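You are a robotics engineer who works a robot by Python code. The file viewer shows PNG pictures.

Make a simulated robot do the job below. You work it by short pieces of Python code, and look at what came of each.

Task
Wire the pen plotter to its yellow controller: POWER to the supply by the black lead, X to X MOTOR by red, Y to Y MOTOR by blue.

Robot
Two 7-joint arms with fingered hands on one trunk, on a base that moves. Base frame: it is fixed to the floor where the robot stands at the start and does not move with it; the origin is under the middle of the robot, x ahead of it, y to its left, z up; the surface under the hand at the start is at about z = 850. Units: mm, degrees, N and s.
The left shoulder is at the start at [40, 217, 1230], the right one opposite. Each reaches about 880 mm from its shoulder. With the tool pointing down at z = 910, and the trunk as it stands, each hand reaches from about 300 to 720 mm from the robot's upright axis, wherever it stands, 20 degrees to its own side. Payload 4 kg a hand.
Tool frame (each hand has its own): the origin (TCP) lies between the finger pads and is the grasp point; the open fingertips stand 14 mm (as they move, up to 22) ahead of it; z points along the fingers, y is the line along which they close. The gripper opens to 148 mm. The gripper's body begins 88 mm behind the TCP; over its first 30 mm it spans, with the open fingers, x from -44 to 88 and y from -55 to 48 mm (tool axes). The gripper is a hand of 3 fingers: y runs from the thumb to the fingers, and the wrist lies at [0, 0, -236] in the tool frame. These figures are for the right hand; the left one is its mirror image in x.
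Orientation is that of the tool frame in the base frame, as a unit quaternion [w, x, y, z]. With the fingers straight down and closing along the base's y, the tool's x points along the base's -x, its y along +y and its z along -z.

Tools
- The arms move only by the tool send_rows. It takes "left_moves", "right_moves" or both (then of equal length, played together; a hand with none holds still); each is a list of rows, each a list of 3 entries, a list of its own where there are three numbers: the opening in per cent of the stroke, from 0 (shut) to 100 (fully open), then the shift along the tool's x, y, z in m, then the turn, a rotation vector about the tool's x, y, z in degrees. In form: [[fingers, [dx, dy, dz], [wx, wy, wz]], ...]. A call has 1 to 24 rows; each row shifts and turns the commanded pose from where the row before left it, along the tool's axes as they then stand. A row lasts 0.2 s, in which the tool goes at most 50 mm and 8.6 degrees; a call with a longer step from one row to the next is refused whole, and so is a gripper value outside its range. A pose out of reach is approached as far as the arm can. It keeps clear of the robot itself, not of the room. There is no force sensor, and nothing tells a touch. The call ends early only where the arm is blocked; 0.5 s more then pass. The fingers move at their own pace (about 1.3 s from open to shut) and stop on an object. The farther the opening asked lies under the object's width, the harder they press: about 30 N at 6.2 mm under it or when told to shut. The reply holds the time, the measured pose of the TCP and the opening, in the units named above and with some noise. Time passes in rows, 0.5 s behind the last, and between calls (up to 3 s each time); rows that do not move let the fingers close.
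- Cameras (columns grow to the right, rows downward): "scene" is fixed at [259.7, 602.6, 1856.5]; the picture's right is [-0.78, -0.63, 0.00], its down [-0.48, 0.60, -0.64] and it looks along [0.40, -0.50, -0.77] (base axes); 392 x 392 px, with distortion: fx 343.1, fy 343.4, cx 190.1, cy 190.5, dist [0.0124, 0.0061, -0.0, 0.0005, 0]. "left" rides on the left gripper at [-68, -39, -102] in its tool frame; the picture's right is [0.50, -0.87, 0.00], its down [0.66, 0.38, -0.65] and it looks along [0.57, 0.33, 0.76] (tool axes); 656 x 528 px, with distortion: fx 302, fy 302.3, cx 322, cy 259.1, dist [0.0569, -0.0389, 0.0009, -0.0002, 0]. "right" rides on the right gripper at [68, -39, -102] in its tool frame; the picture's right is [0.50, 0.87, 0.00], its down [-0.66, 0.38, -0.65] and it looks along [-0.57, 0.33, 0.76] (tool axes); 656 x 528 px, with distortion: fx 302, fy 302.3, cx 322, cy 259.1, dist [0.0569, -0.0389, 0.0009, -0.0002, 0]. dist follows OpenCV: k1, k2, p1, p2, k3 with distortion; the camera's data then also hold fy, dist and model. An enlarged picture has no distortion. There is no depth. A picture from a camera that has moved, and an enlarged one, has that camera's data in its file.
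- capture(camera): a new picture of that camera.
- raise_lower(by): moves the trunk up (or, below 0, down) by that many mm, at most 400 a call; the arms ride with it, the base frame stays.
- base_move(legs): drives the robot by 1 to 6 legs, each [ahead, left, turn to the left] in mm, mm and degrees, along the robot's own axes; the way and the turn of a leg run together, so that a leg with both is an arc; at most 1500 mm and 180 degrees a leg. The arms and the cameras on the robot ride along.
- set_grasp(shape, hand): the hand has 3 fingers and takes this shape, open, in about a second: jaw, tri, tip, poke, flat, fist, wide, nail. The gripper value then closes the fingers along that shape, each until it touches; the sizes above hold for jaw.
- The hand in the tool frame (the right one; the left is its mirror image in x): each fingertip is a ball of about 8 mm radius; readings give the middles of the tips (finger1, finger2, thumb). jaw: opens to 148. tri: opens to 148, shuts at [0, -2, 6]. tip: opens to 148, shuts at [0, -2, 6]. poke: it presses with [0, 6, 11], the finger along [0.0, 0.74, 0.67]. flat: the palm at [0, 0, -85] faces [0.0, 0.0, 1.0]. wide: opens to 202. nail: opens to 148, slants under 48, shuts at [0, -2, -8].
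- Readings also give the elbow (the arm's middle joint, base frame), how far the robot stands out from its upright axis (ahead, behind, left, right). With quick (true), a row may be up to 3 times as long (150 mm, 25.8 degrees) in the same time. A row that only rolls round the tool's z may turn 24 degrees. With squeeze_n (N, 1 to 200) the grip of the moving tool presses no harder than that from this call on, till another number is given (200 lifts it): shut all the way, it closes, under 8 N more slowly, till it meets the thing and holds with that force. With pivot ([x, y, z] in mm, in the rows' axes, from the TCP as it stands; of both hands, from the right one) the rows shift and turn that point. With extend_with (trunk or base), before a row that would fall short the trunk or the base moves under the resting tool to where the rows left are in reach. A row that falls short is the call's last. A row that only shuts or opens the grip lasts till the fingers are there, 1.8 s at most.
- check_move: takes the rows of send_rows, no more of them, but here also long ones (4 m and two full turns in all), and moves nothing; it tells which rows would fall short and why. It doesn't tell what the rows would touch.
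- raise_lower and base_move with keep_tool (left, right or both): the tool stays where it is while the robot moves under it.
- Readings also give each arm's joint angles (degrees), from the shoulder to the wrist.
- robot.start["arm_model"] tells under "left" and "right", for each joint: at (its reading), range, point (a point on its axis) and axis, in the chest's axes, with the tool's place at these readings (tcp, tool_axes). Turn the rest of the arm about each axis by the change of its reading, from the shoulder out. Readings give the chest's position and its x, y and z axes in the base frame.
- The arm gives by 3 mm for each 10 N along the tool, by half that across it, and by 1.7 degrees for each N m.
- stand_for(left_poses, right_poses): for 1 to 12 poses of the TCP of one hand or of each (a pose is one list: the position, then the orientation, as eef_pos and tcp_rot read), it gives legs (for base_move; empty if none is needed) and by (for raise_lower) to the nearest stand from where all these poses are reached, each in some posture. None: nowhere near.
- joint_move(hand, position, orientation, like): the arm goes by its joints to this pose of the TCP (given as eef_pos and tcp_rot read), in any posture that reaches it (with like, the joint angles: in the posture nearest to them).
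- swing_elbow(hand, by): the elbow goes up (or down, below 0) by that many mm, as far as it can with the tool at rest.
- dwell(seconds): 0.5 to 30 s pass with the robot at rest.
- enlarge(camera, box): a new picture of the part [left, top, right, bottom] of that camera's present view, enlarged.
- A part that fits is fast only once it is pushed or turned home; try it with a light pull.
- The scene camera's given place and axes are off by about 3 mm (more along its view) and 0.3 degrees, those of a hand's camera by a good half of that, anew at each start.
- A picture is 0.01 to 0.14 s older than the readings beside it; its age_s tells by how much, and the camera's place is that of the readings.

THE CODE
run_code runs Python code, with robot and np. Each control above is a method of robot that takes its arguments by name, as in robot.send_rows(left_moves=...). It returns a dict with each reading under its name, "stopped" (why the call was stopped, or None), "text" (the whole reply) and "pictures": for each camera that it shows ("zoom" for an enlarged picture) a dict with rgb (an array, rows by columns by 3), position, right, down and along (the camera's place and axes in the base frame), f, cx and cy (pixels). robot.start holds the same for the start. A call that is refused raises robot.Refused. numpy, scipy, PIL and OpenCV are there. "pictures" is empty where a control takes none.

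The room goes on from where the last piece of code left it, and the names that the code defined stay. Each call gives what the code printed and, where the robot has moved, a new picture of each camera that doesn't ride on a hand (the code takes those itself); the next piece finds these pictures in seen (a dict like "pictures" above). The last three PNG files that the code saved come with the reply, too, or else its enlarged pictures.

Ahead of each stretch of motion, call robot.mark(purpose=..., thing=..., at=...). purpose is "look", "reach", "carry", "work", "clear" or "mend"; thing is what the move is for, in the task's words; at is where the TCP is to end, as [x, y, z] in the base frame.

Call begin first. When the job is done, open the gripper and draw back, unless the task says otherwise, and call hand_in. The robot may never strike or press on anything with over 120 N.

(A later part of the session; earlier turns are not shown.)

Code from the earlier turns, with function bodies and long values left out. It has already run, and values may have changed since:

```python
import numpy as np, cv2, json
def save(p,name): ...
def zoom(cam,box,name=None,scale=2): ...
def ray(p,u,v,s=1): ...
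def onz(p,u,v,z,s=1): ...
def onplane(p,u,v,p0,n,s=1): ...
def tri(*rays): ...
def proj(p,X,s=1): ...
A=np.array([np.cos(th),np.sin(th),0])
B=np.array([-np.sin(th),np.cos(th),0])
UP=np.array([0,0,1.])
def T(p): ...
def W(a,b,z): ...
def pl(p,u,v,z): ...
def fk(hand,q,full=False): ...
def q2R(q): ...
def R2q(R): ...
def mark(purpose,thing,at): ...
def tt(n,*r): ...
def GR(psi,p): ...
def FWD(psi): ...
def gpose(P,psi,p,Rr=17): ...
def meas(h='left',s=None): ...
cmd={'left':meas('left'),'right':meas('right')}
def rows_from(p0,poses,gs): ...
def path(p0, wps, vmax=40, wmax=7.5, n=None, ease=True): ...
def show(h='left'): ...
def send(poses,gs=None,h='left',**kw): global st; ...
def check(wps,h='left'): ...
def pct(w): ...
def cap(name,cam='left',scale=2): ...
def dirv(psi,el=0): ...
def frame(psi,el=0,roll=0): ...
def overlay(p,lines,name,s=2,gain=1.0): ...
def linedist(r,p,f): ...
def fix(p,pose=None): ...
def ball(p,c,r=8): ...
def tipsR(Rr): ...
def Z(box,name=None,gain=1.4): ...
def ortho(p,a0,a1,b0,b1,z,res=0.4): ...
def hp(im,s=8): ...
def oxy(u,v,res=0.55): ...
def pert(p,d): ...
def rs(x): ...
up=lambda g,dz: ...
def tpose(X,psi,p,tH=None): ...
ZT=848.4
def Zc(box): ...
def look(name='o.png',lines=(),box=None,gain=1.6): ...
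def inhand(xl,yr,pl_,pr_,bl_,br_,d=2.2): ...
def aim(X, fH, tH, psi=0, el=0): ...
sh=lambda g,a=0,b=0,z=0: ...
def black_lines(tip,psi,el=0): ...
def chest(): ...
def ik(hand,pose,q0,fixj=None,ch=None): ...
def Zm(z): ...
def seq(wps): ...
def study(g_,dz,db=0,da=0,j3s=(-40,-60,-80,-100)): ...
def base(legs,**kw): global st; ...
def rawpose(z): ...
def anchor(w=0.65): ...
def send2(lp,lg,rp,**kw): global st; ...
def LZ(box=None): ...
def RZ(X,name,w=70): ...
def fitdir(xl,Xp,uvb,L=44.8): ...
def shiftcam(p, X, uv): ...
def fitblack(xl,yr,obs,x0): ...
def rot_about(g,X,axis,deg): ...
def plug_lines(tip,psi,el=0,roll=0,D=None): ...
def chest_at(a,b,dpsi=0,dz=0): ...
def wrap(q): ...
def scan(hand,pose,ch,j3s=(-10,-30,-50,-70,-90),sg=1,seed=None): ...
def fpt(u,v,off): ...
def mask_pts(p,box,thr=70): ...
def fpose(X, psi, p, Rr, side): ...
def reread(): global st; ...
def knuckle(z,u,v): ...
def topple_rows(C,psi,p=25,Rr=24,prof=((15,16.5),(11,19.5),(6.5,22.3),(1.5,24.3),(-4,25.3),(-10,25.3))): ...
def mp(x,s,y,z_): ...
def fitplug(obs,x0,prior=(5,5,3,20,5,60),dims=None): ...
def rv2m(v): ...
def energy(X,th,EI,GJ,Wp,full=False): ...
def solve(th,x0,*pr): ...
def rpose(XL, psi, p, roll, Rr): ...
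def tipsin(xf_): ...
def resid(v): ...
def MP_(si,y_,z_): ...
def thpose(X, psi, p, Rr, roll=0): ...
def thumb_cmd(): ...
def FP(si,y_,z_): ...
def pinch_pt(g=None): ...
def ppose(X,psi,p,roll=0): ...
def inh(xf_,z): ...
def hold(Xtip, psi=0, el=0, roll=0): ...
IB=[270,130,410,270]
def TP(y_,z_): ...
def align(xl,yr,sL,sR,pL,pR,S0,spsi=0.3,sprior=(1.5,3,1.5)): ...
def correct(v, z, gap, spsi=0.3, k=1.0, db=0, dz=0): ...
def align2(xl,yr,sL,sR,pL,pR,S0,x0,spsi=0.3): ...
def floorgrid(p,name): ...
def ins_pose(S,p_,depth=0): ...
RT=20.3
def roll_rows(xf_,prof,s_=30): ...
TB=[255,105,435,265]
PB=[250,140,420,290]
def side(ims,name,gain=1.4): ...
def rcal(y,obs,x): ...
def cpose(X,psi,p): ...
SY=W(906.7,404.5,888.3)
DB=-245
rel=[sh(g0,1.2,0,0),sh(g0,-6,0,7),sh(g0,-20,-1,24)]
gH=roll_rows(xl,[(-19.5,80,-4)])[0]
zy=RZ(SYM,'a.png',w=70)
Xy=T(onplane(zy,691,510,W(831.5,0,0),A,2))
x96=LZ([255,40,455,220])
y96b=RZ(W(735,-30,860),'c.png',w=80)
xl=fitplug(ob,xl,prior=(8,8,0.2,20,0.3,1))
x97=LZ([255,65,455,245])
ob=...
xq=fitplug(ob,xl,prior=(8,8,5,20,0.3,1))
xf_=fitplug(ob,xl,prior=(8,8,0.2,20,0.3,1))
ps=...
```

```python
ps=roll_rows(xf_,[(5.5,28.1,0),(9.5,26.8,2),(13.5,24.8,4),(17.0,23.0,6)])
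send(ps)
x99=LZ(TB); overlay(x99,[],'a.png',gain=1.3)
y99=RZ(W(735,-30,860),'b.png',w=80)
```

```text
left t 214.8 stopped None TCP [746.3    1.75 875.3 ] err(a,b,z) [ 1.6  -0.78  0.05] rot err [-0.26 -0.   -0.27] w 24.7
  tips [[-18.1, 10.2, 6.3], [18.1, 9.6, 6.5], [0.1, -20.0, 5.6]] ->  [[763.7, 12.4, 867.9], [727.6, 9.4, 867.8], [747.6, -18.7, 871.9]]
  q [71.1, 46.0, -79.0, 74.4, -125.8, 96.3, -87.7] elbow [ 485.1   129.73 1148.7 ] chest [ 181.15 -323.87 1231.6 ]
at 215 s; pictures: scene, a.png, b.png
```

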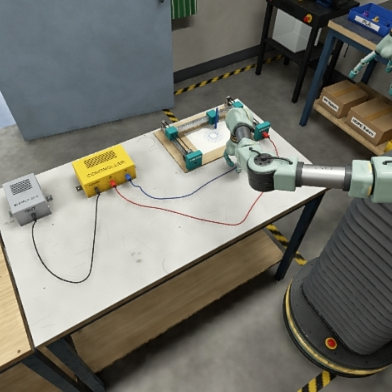

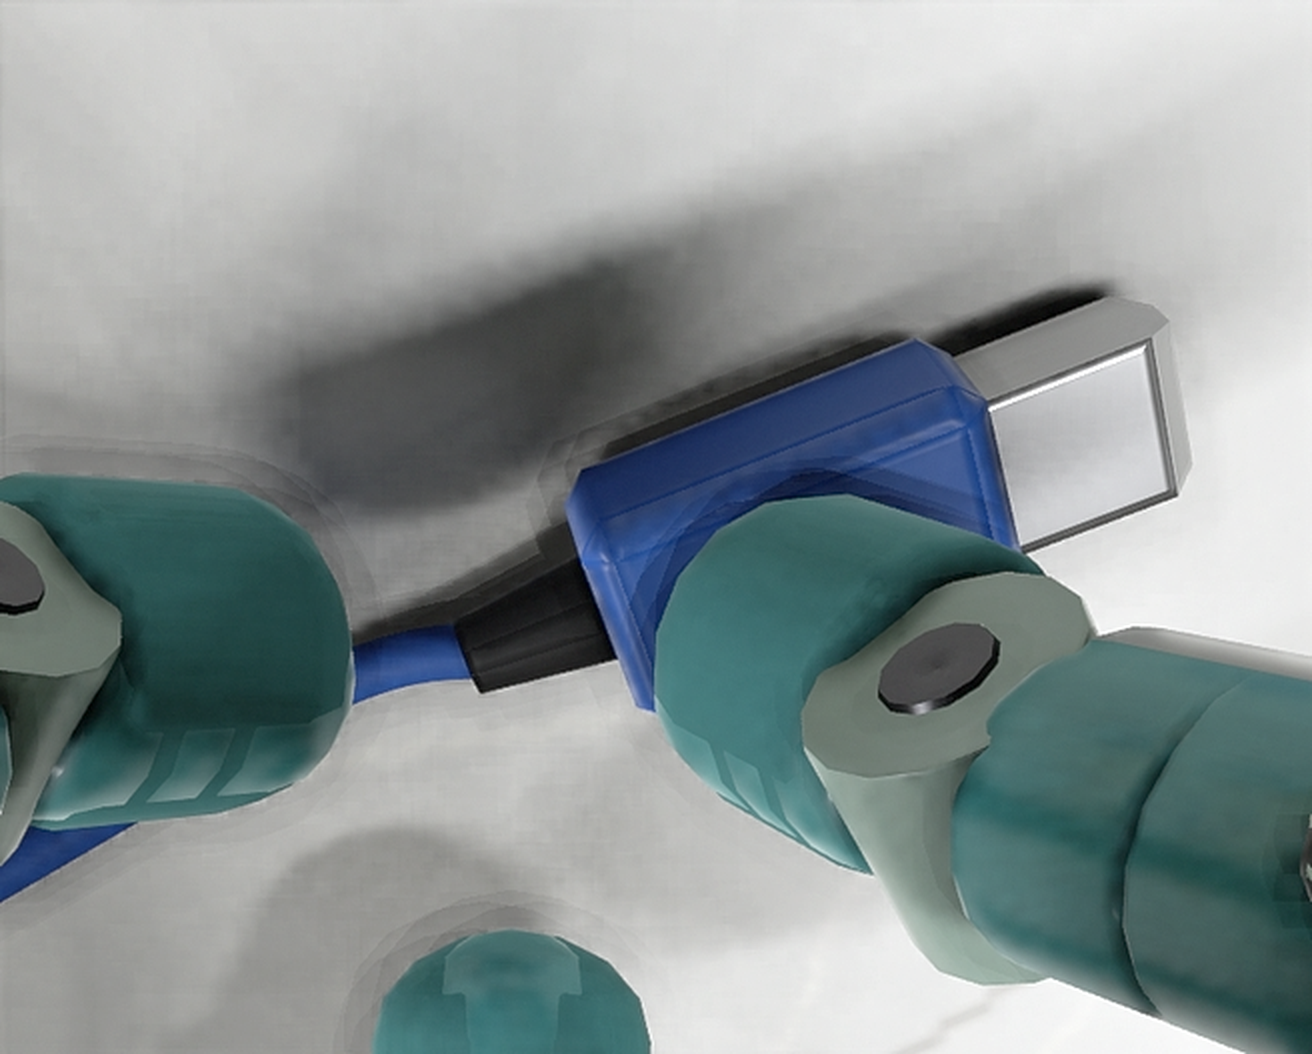

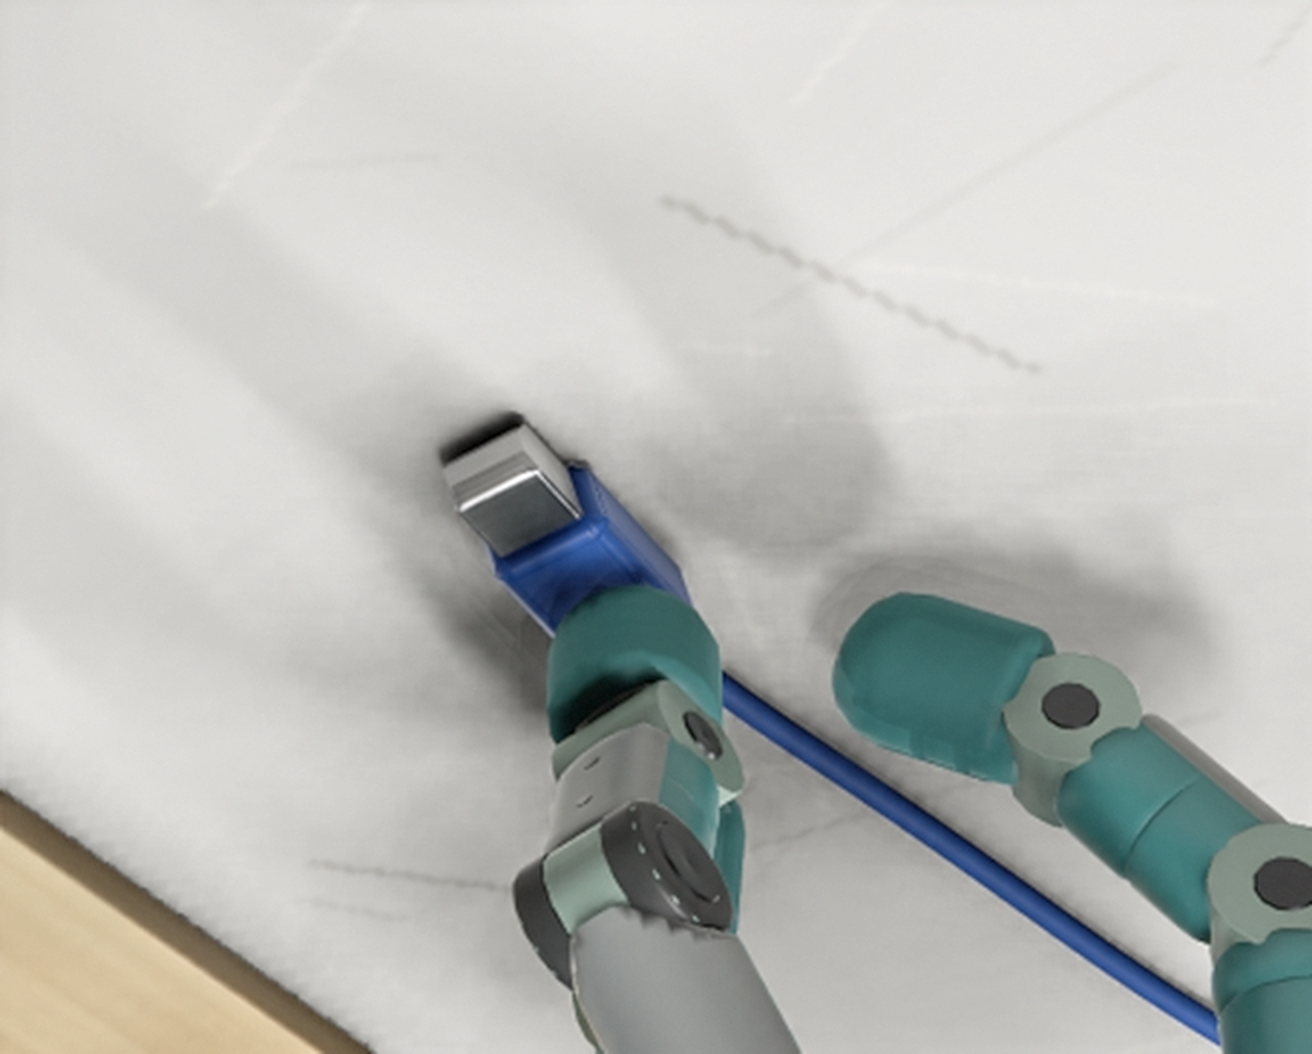

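```python
y96c=rcal(y96b,[((580,472),MP_(0,1,1)),((626,440),MP_(0,-1,1)),((606,371),MP_(0,-1,-1)),((629,512),MP_(1,1,1)),((683,481),MP_(1,-1,1)),((835,603),MP_(2,0,0))],xf_)
dpos=np.array(y96c['position'])-np.array(y96b['position'])
def rc(y): return pert(y,np.r_[dpos,0,0,0])
y99c=rc(y99)
ob=[(x99,(1150,340),FP(0,1,1)),(x99,(1177,495),FP(0,-1,1)),(x99,(1111,296),FP(0,1,-1)),(x99,(988,403),FP(1,1,1)),(x99,(1022,552),FP(1,-1,1)),(x99,(468,660),FP(2,0,0)),(x99,(624,562),(38,5.7,6.1)),
    (y99c,(460,512),FP(0,1,1)),(y99c,(536,472),FP(0,-1,1)),(y99c,(499,557),FP(1,1,1)),(y99c,(582,515),FP(1,-1,1))]
xg=fitplug(ob,[748,-50,854,-95,-2,0],prior=(5,5,1.5,10,5,10))
tipsin(xg); print('thumb cmd',T(thumb_cmd()),'tcp',T(cmd['left'][0]),T(x99['cmd'][0])); _=inh(xg,x99)
```

```text
right cam shift [1.9 0.1] res [-2.  3.  2.  1. -2.  3.  5.  2.  0. -1. -3. -8.]
fit [745.7 -50.8 853.8 -95.4   1.    1.9] res px [  0.   2.  -0.   6.   0.   2.  -4.   3.  -3.   8.  -0.  -2.   3.   3. -14.   2.  -8.  -3. -11.  -0. -11.  -2.]
L plug frame: back 64.4 left 12.4 up 14.9 | level: x 11.9 h 19.5 (axis h 4.3)
R plug frame: back 57.9 left -23.2 up 15.8 | level: x -23.7 h 19.4 (axis h 4.4)
T plug frame: back 31.8 left -0.6 up 18.7 | level: x -1.2 h 23.5 (axis h 4.8)
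thumb cmd [746.18 -18.23 871.4 ] tcp [744.7    2.53 875.25] [745.76   1.77 875.25]
in hand: tip [  3.6 -49.8  27.1] f [ 0.16 -0.98  0.09] l [-0.99 -0.16 -0.01] rel pitch 5.3
at 215 s; pictures: none, as the robot has not moved
```

```python
XT=thumb_cmd(); f_=FWD(-95.4); l=np.cross(UP,f_)
prof=[(0.2,0.3,3.5,-88,9),(0.5,0.0,8.5,-90.5,13),(0.8,-0.7,14,-93,17),(1.0,-1.3,18.7,-95,21)]
ps=[thpose(XT+x*l+UP*h+f_*fo,ps_,p_,RT) for x,h,fo,ps_,p_ in prof]
r=check(ps)
mark('reach','blue lead, second plug',ps[-1][0])
send(ps)
x100=LZ(PB); overlay(x100,[],'a.png',gain=1.4)
y100=RZ(W(735,-30,860),'b.png',w=80)
```

```text
every row is in reach
left fingertips at the last pose, as now bent (base frame): [[714.0, -277.0, 859.0], [682.0, -261.0, 859.0], [686.0, -294.0, 870.0]]
left t 216.5 stopped None TCP [748.64 -15.73 869.2 ] err(a,b,z) [1.38 0.19 0.77] rot err [-0.01 -0.14 -0.07] w 24.7
  tips [[-18.1, 10.2, 6.3], [17.0, 10.5, 5.6], [-0.1, -21.2, 6.0]] ->  [[767.3, -10.1, 859.7], [732.4, -6.5, 860.2], [746.8, -37.6, 871.2]]
  q [67.3, 45.0, -73.8, 64.5, -111.7, 93.7, -107.9] elbow [ 482.02  127.41 1133.5 ] chest [ 181.27 -323.61 1231.6 ]
at 217 s; pictures: scene, a.png, b.png
```

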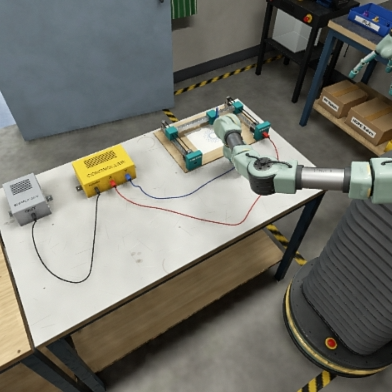

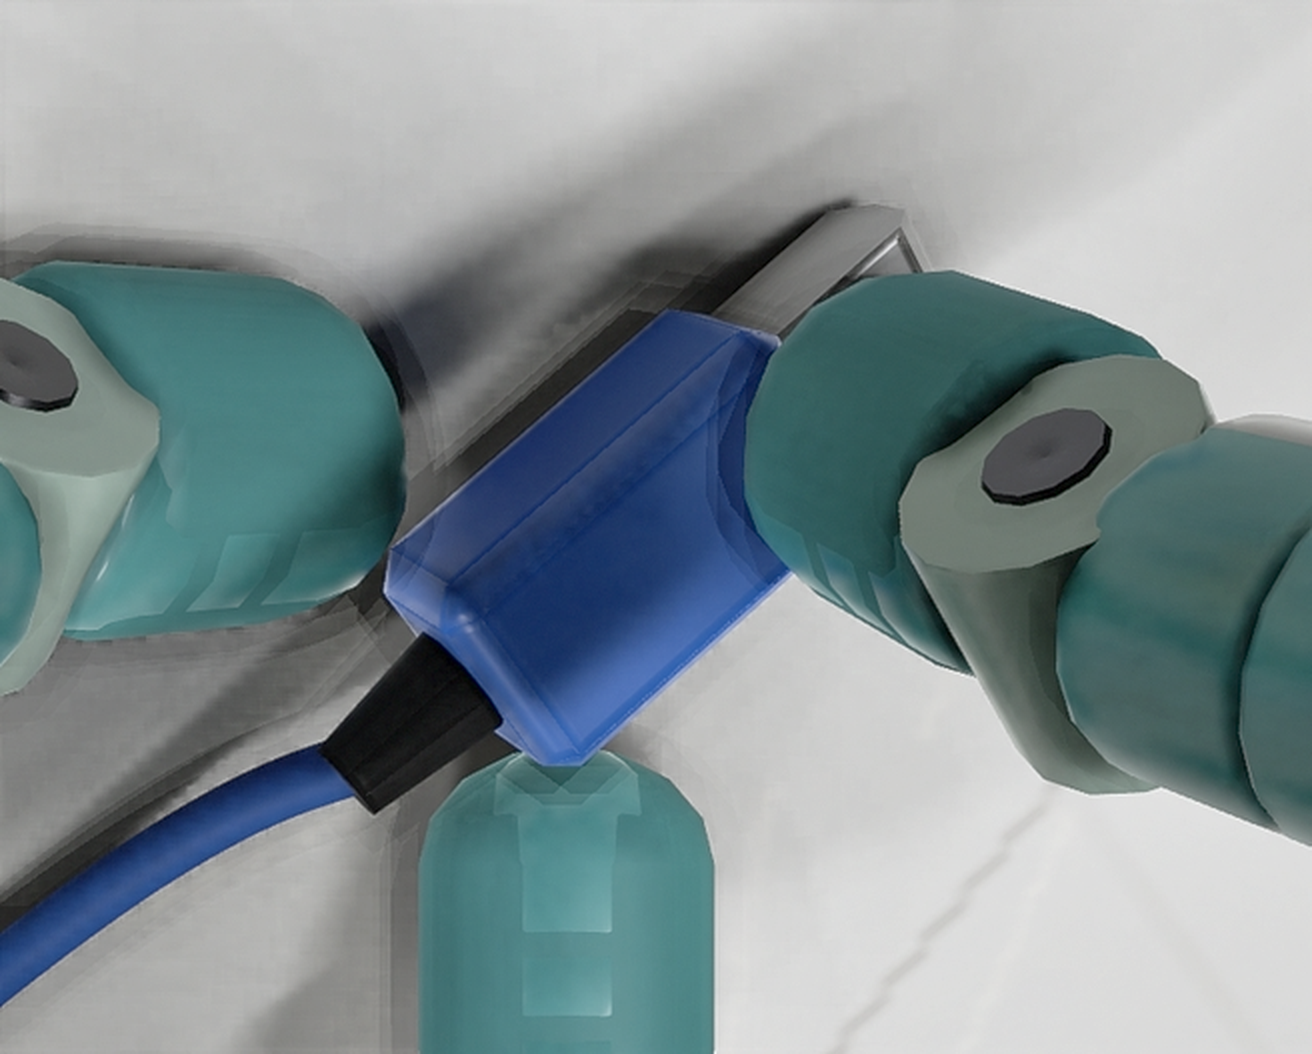

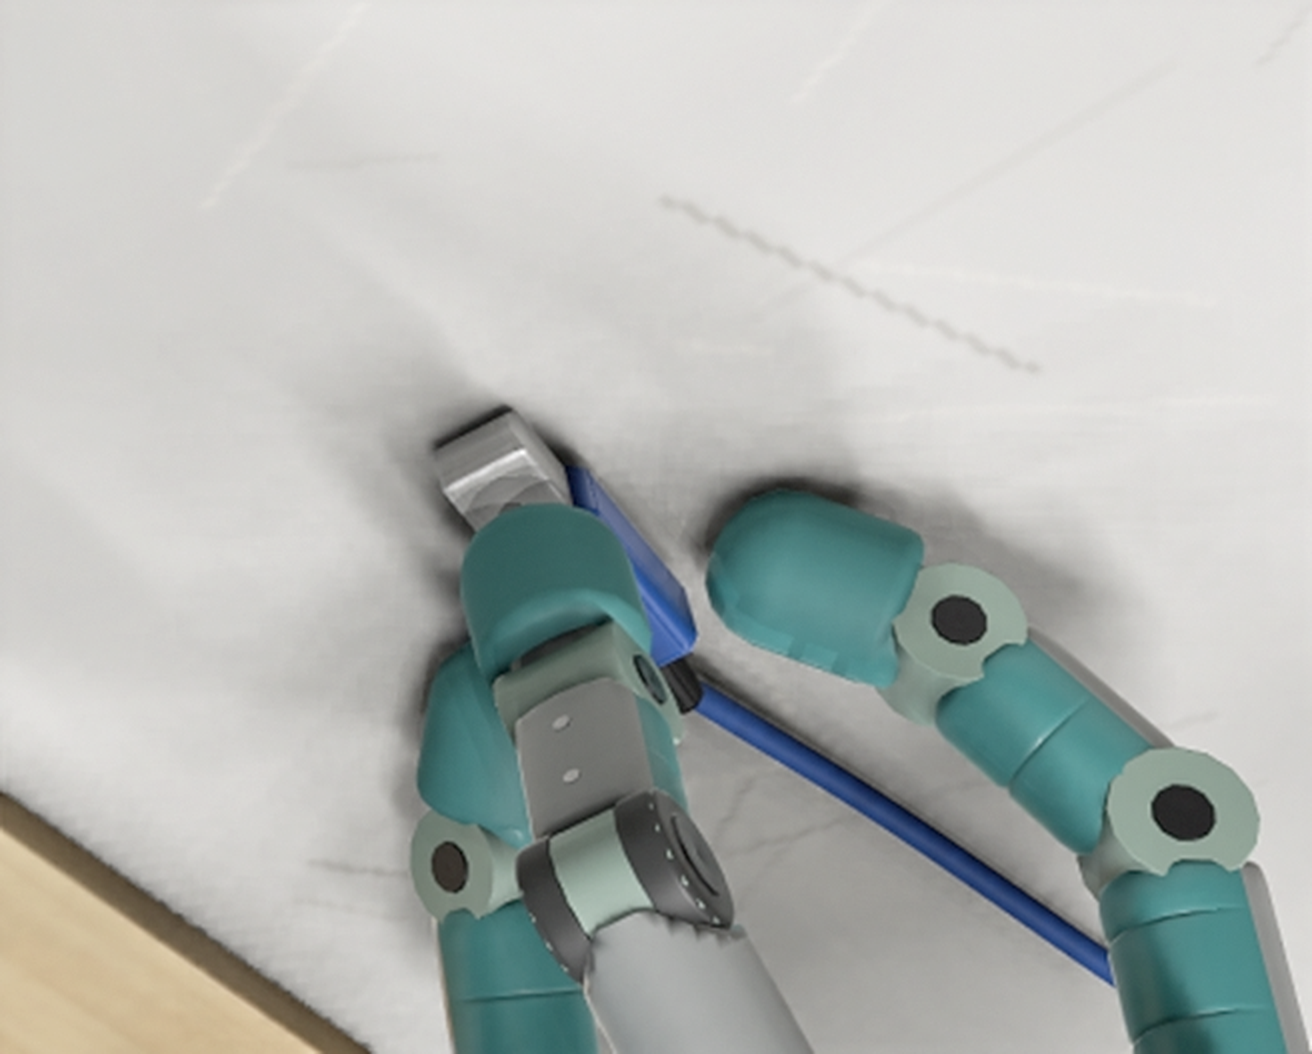

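```python
psi=-95; f_=FWD(psi); P0,R0_=cmd['left']
Xp=P0+R0_@np.array([0,RT/2,6.])
ps=[gpose(Xp+f_*3.3+UP*-0.4,psi,20.5,RT),gpose(Xp+f_*6.4+UP*-1.1,psi,20,RT)]
send(ps+[ps[-1],ps[-1]],[pct(25),pct(25),pct(25),pct(4)],squeeze_n=8)
x101=LZ(PB); overlay(x101,[],'a.png',gain=1.4)
y101=RZ(W(735,-30,860),'b.png',w=80)
```

```text
left t 218.8 stopped None TCP [747.49 -22.99 867.9 ] err(a,b,z) [ 0.81 -0.53  0.7 ] rot err [-0.3  -0.05  0.05] w 18.9
  tips [[-13.9, 6.6, 4.8], [13.8, 7.4, 5.3], [0.0, -13.0, 4.3]] ->  [[761.7, -19.7, 861.1], [734.2, -16.7, 860.3], [746.3, -36.6, 868.4]]
  q [67.4, 44.6, -74.0, 65.8, -112.6, 93.3, -105.9] elbow [ 482.62  125.5  1133.1 ] chest [ 181.   -324.03 1231.6 ]
at 219 s; pictures: scene, a.png, b.png
```

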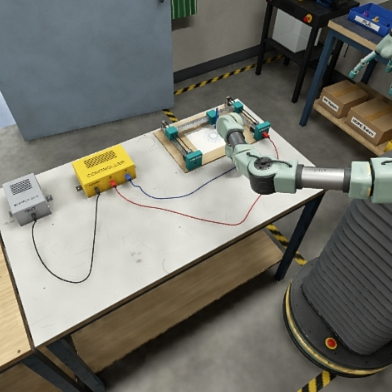

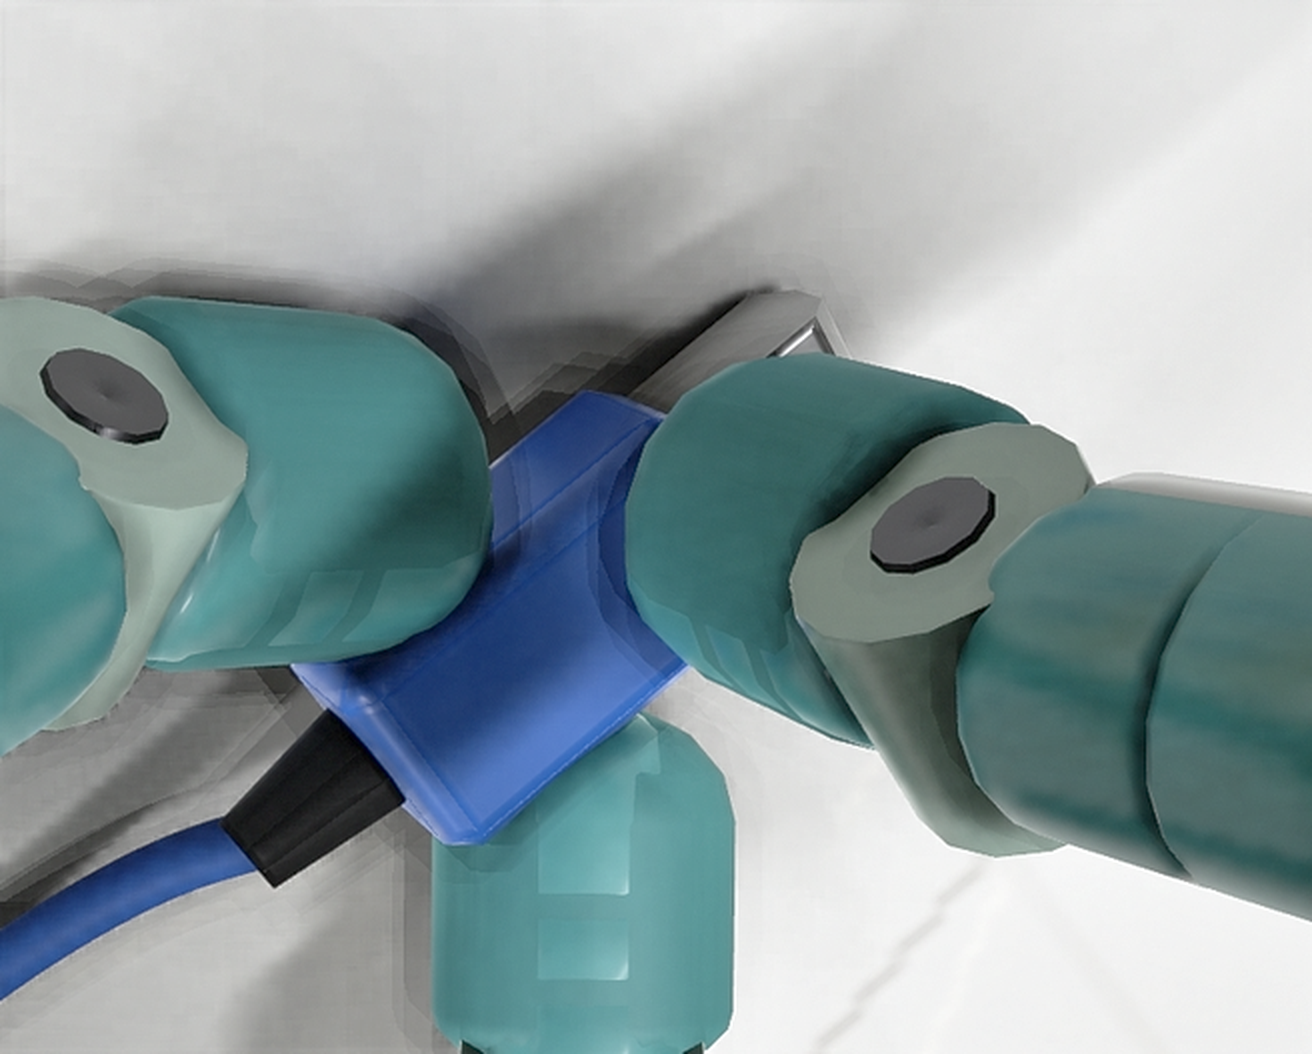

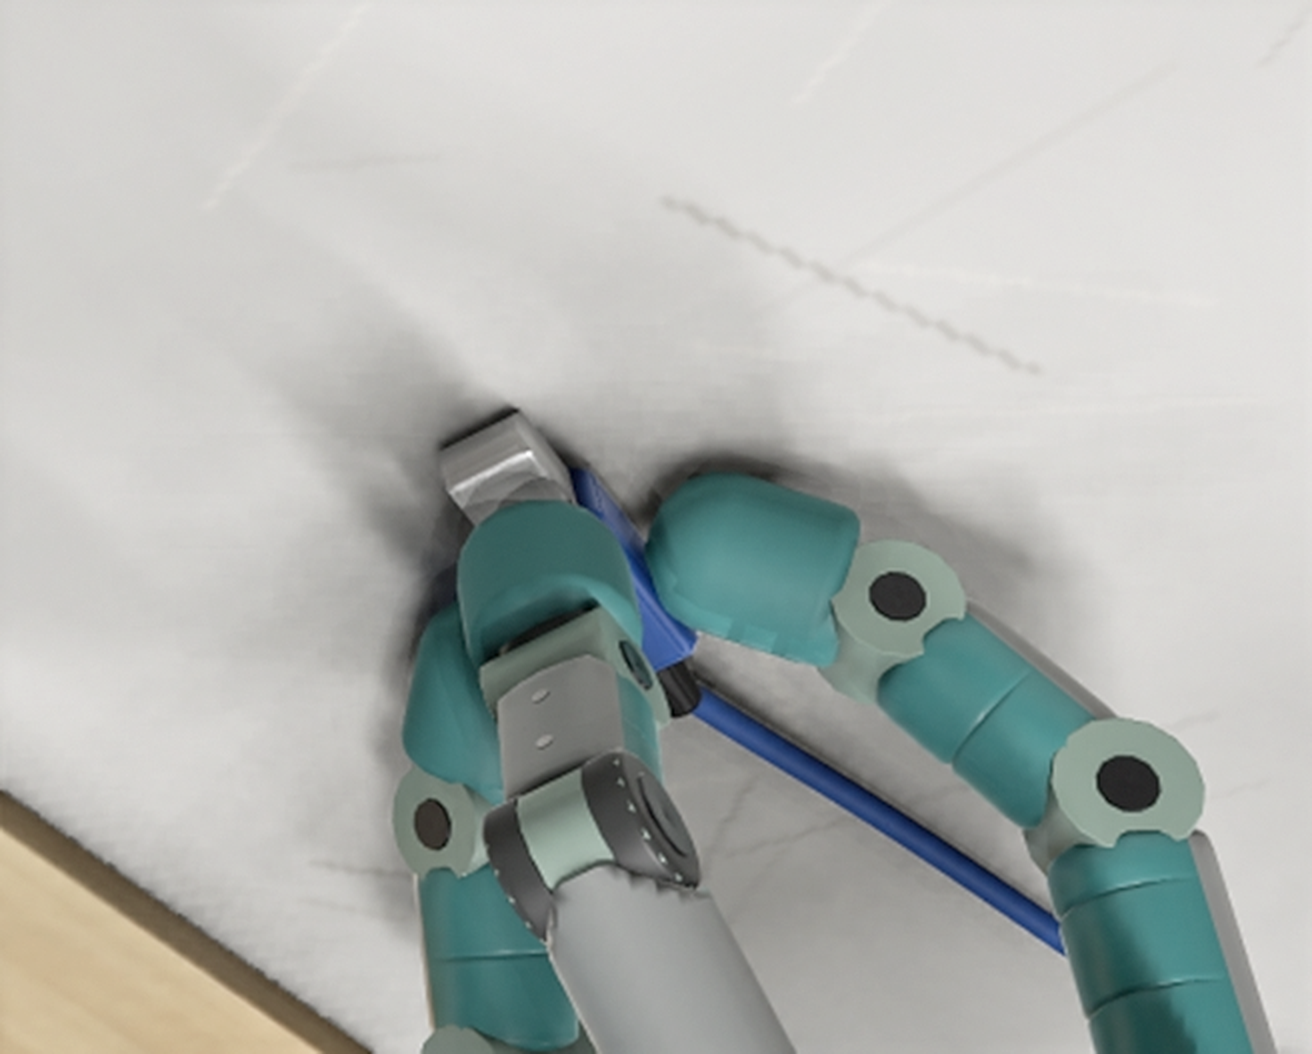

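```python
SYM=W(829.3,143,888.2)
Xp=pinch_pt()
lift=[ppose(Xp+UP*dz+B*db,ps_,p_) for dz,db,ps_,p_ in [(0.5,0,-95,25),(3,1,-94.5,31),(9,4,-92,36),(17,10,-87,39)]]
wps=[hold(W(775,-8,888),-62),hold(W(790,60,893),-29),hold(W(799,124,890),-6),hold(SYM+W(-22,0,0),0)]
ps=lift+path(lift[-1],wps,vmax=30,wmax=6.5,ease=False)
last=ps[-1]; prev=ps[-2]; ps=ps[:-1]+path(prev,[last],n=2,ease=False)+[last]
print(len(ps)); r=check(ps)
if 'every row' in r['text']:
    mark('carry','blue lead to Y MOTOR',ps[-1][0])
    send(ps,pct(4),squeeze_n=14)
    x102=LZ(IB); overlay(x102,[],'a.png',gain=1.4)
    y102=RZ(SYM+W(-22,0,0),'b.png',w=55)
```

```text
20
every row is in reach
left fingertips at the last pose, as now bent (base frame): [[780.0, -122.0, 890.0], [771.0, -149.0, 891.0], [790.0, -140.0, 904.0]]
left t 223.4 stopped None TCP [777.01 144.08 896.6 ] err(a,b,z) [ 0.83  0.32 -2.31] rot err [ 0.28 -0.04 -0.07] w 16.6
  tips [[-12.7, 7.3, 5.0], [13.3, 7.5, 5.1], [-0.3, -11.3, 4.2]] ->  [[774.1, 156.6, 888.0], [774.3, 130.6, 888.2], [788.5, 144.6, 900.2]]
  q [42.1, 63.6, -48.0, 89.1, -139.7, 60.4, 9.0] elbow [ 359.43  208.89 1114.3 ] chest [ 180.72 -322.43 1232.7 ]
at 223 s; pictures: scene, a.png, b.png
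```

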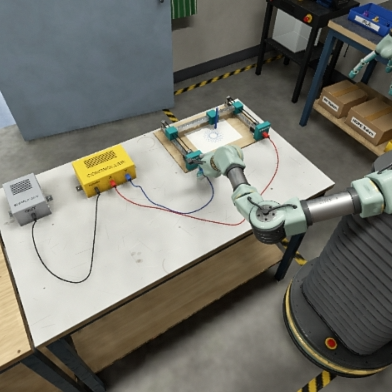

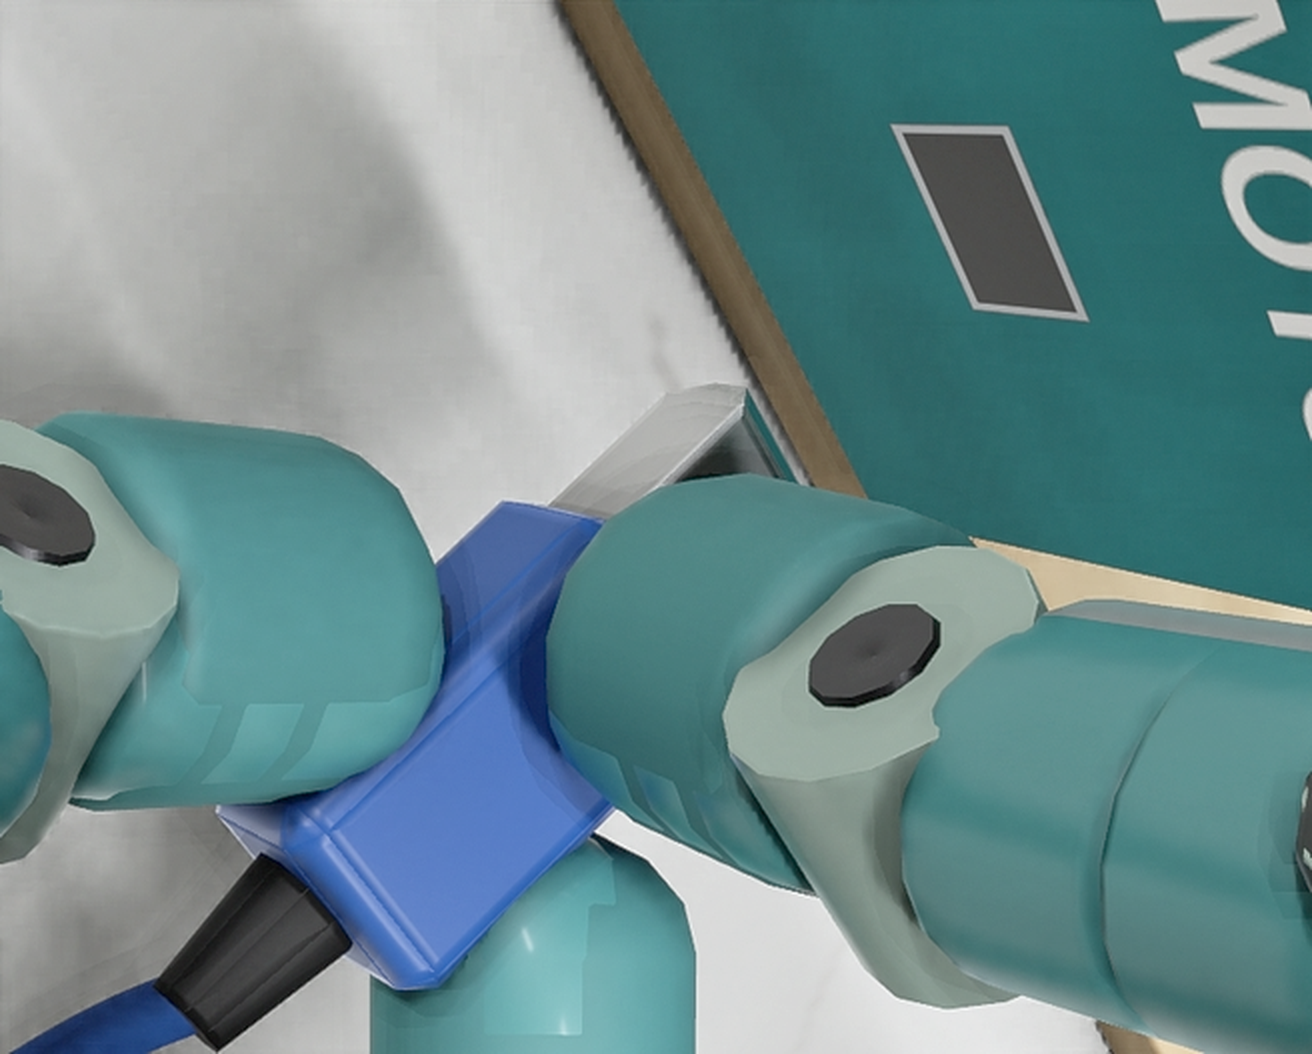

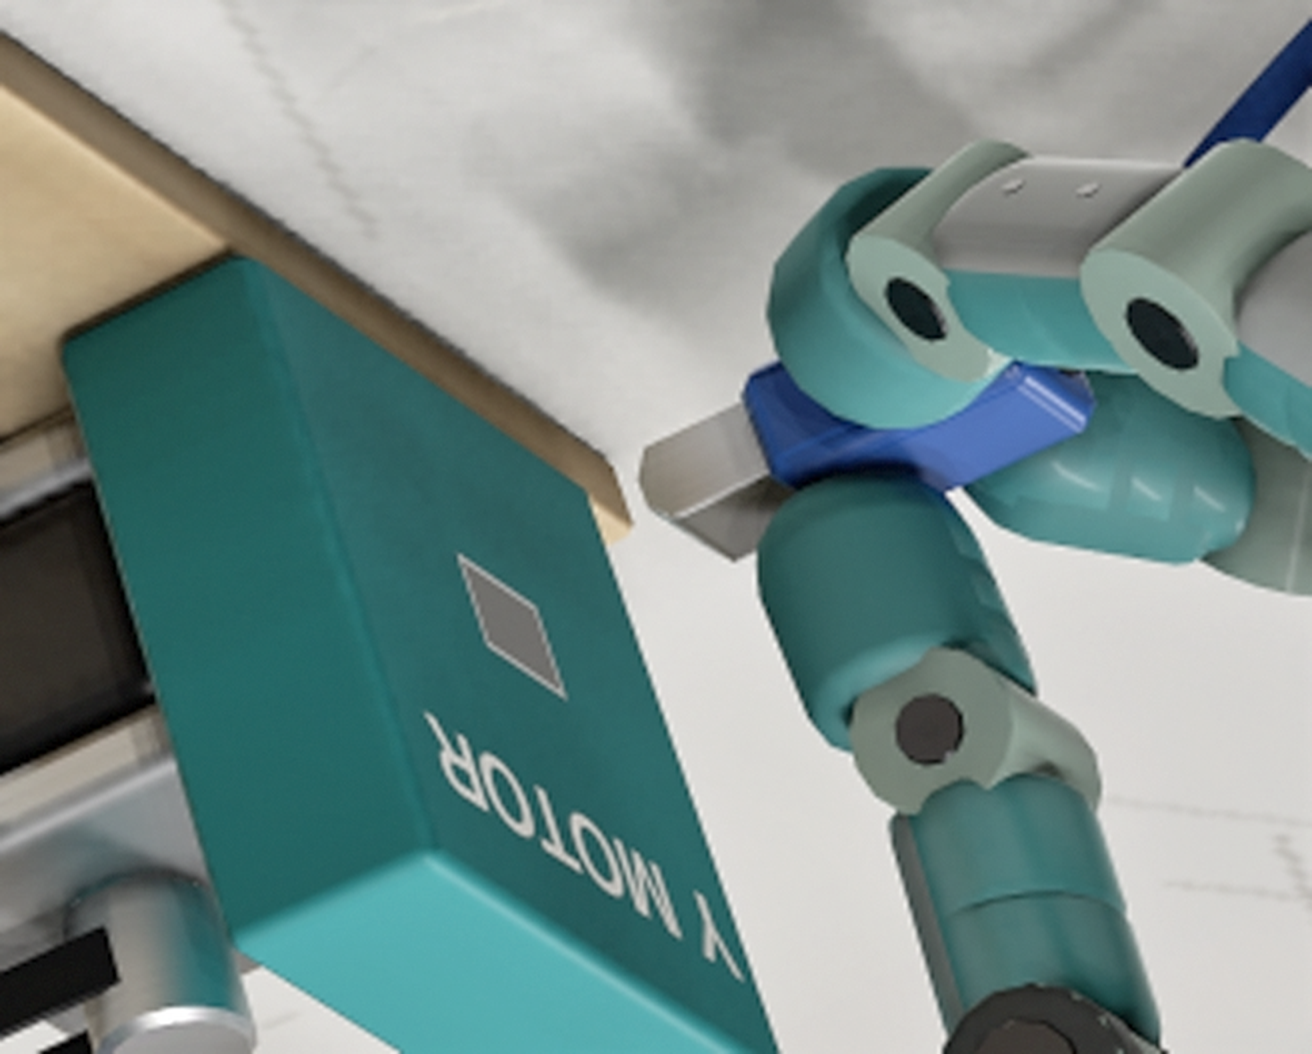

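```python
sL=[((890,124),(1,-1)),((1008,126),(1,1)),((1090,322),(-1,1)),((973,309),(-1,-1))]
sR=[((457,552),(-1,-1)),((538,607),(1,-1)),((568,700),(1,1)),((484,644),(-1,1))]
pL=[((743,406),FP(0,1,1)),((667,393),FP(0,1,-1)),((715,383),TP(1,-1)),((748,387),TP(1,1)),((548,506),FP(1,1,-1)),((186,1020),FP(2,0,0)),((440,972),(38,-5.7,6.1)),((332,833),(38,5.7,6.1))]
pR=[((669,519),FP(0,-1,1)),((735,562),FP(0,1,1)),((769,475),FP(1,-1,1)),((646,449),FP(0,-1,-1)),((741,402),FP(1,-1,-1)),((645,504),TP(-1,1))]
v=align(x102,y102,sL,sR,pL,pR,SYM,sprior=(3,4,2.5))
tipsin(v[:6]); _=inh(v[:6],x102)
print('board edge',T(onz(x102,558,0,ZT,2)),T(onz(x102,1105,1050,ZT,2)))
```

```text
plug [808.2 143.3 885.6   0.5   0.7  -0.2] socket [828.5 145.7 887.5] tip - socket [-20.3   -2.41  -1.97] rms 0.87
  res [-2, 0, 1, -1, 1, 0, 0, 1, 0, 5, 2, 4, -2, -5, -1, -4, 0, 5, -4, 4, 0, -7, 4, -1, -1, -2, -4, -3, -1, 0, 6, 4, 1, -1, 1, 1, -1, -5, -1, 1, 1, 0, -1, 5]
L plug frame: back 33.9 left 13.6 up 2.9 | level: x 13.6 h 39.6 (axis h 36.7)
R plug frame: back 34.0 left -12.4 up 3.0 | level: x -12.4 h 39.8 (axis h 36.7)
T plug frame: back 19.5 left 1.4 up 14.8 | level: x 1.4 h 51.8 (axis h 36.9)
in hand: tip [  0.5 -17.9  27.7] f [ 0.  -0.8  0.6] l [-1.   -0.01 -0.01] rel pitch 36.8
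board edge [830.81 161.3  848.4 ] [830.47  41.77 848.4 ]
at 223 s; pictures: none, as the robot has not moved
```

```python
tH,MH=inh(v[:6],x102)
g1=correct(v,x102,2.2,spsi=0.1,k=0.7)
mark('work','blue lead to Y MOTOR',g1[0]+15*A)
send([(g1[0]-8*A,g1[1]),(g1[0]-2*A,g1[1]),g1])
x103=LZ(IB); overlay(x103,[],'a.png',gain=1.4)
y103=RZ(SYM+W(-15,0,0),'b.png',w=55)
```

```text
in hand: tip [  0.5 -17.9  27.7] f [ 0.  -0.8  0.6] l [-1.   -0.01 -0.01] rel pitch 36.8
left t 224.5 stopped None TCP [794.84 146.34 899.5 ] err(a,b,z) [ 0.46  0.02 -1.66] rot err [-0.09 -0.04 -0.09] w 16.6
  tips [[-13.1, 6.7, 3.6], [13.3, 7.5, 5.1], [-0.3, -11.3, 4.2]] ->  [[791.6, 159.3, 892.3], [792.0, 132.8, 891.2], [806.4, 146.8, 903.0]]
  q [45.3, 61.1, -48.7, 84.3, -137.9, 61.6, 4.5] elbow [ 374.33  198.96 1112.7 ] chest [ 180.72 -322.43 1232.7 ]
at 225 s; pictures: scene, a.png, b.png
```

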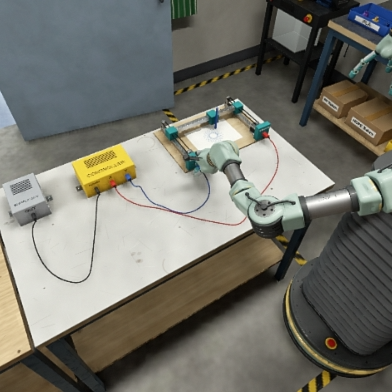

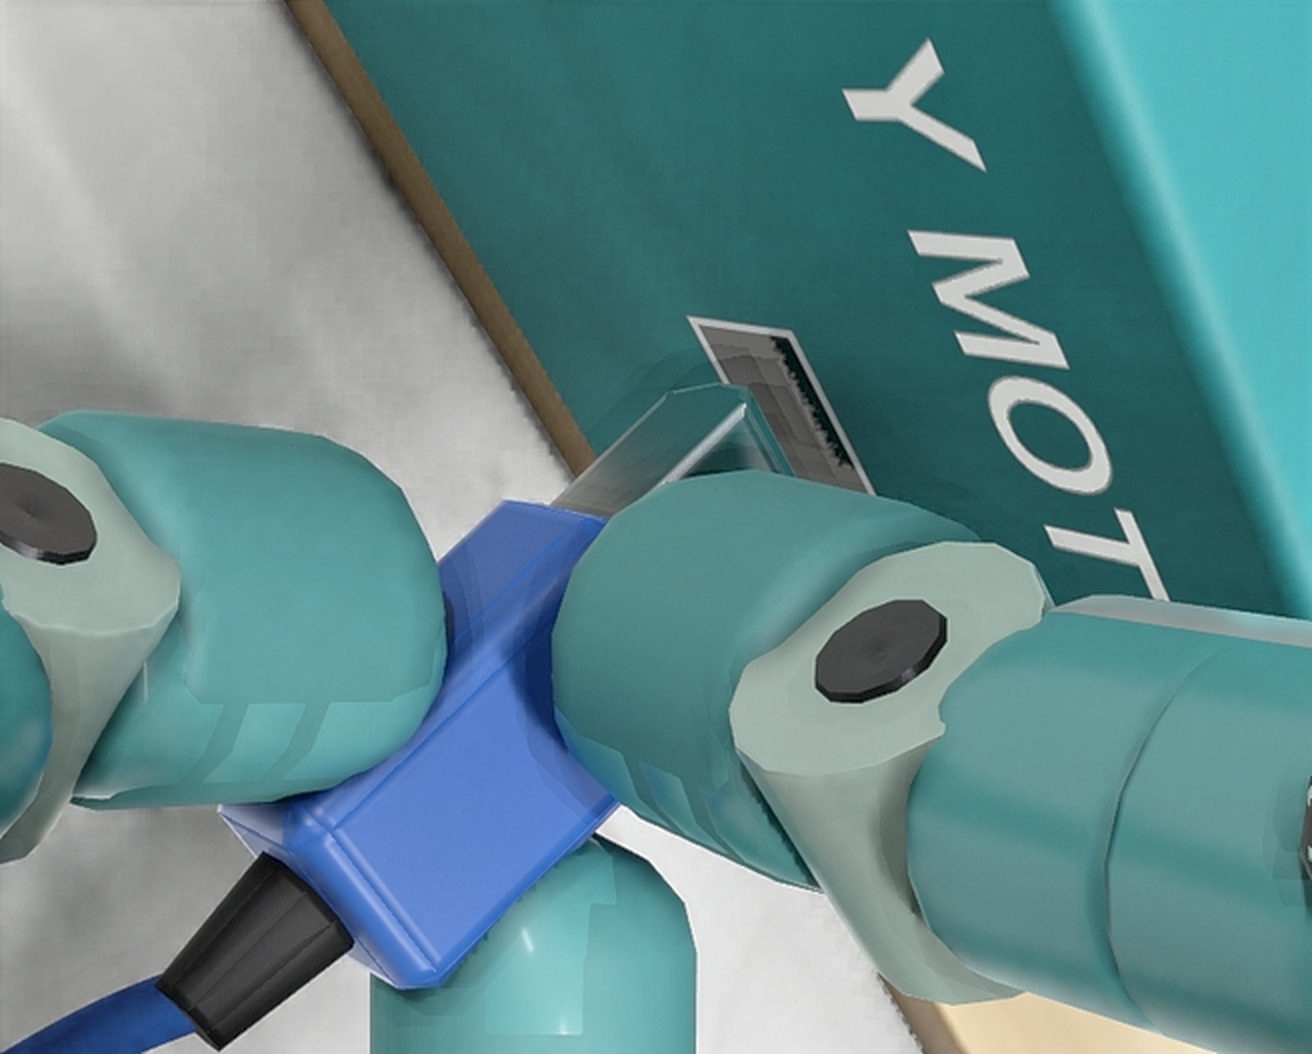

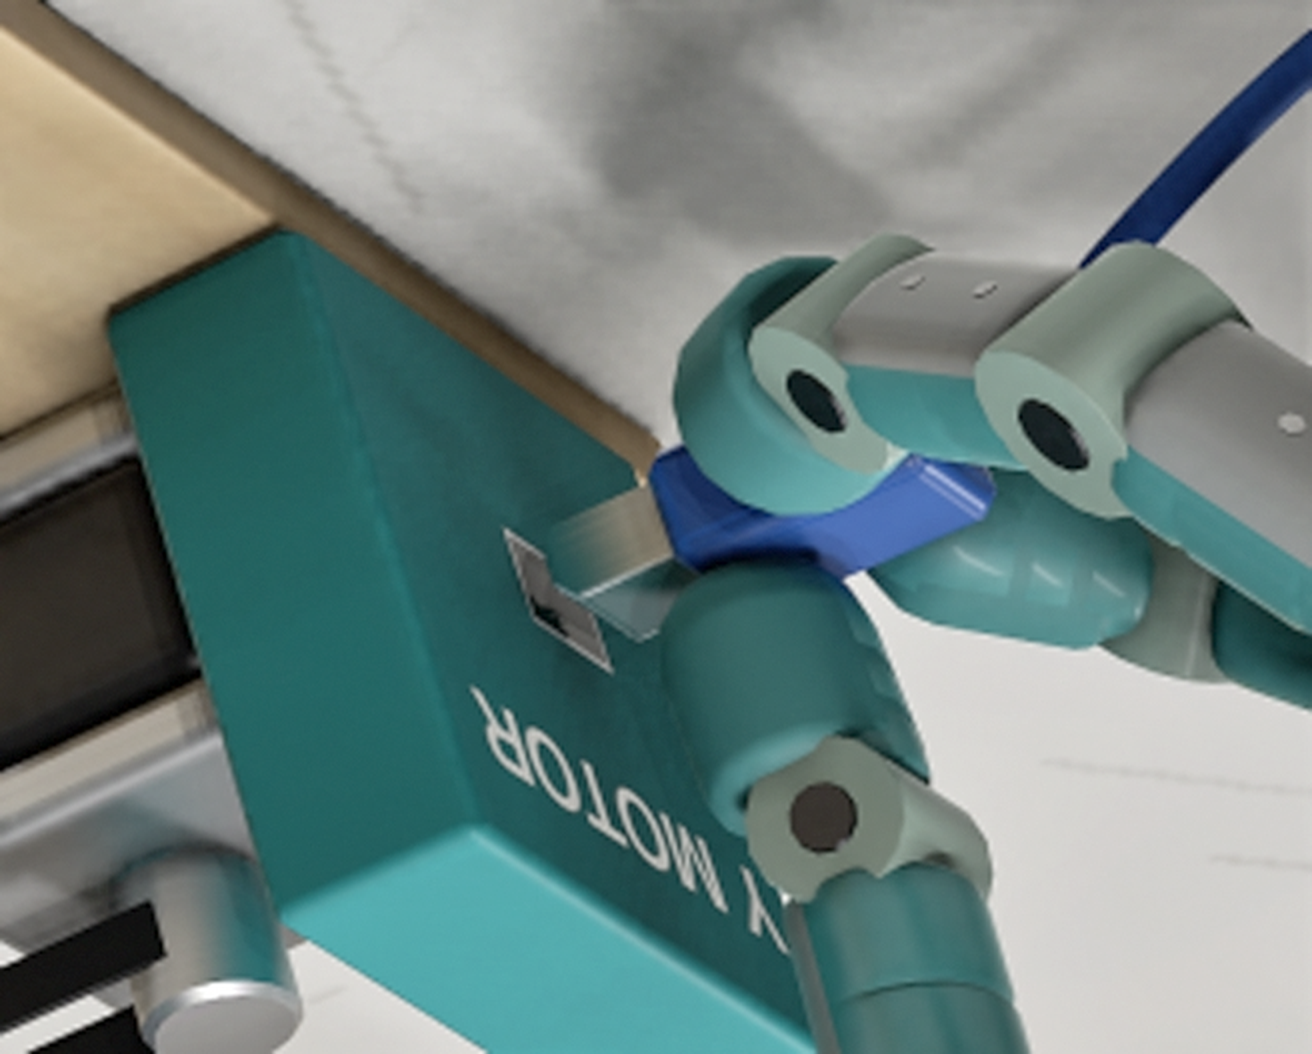

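```python
sL=[((686,316),(1,-1)),((793,331),(1,1))]
sR=[((502,527),(-1,-1)),((613,674),(1,1)),((529,618),(-1,1))]
pL=[((745,405),FP(0,1,1)),((669,392),FP(0,1,-1)),((717,382),TP(1,-1)),((750,386),TP(1,1)),((550,505),FP(1,1,-1)),((188,1018),FP(2,0,0)),((442,970),(38,-5.7,6.1)),((334,831),(38,5.7,6.1))]
pR=[((577,598),FP(0,-1,1)),((642,642),FP(0,1,1)),((674,556),FP(1,-1,1)),((647,484),FP(1,-1,-1)),((553,583),TP(-1,1))]
v=align(x103,y103,sL,sR,pL,pR,W(*v[6:9]),spsi=0.1)
```

```text
plug [825.9 145.4 887.9   0.2   0.4  -0.4] socket [828.6 146.2 886.8] tip - socket [-2.7  -0.73  1.03] rms 0.87
  res [1, 0, 0, 0, 0, 5, 2, 3, -2, -6, -1, -4, 0, 5, -4, 4, 0, -6, 4, -1, -1, -4, -3, 0, 5, 3, 0, 0, 0, 0, -1, -4, 1, 0, -2, 5]
at 225 s; pictures: none, as the robot has not moved
```

```python
g0=cmd['left']
send([sh(g0,2.0,0.8,-0.9)])
x104=LZ(IB); overlay(x104,[],'a.png',gain=1.4)
y104=RZ(SYM+W(-15,0,0),'b.png',w=55)
```

```text
left t 225.1 stopped None TCP [796.99 147.46 899.  ] err(a,b,z) [ 0.6   0.34 -1.26] rot err [-0.14 -0.05  0.06] w 16.6
  tips [[-13.1, 6.7, 3.6], [13.3, 7.5, 5.1], [-0.3, -11.3, 4.2]] ->  [[793.7, 160.4, 891.8], [794.2, 133.9, 890.7], [808.5, 147.9, 902.5]]
  q [45.6, 60.7, -48.8, 83.5, -137.8, 61.5, 4.1] elbow [ 376.01  193.29 1107.4 ] chest [ 180.95 -322.45 1232.7 ]
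at 225 s; pictures: scene, a.png, b.png
```

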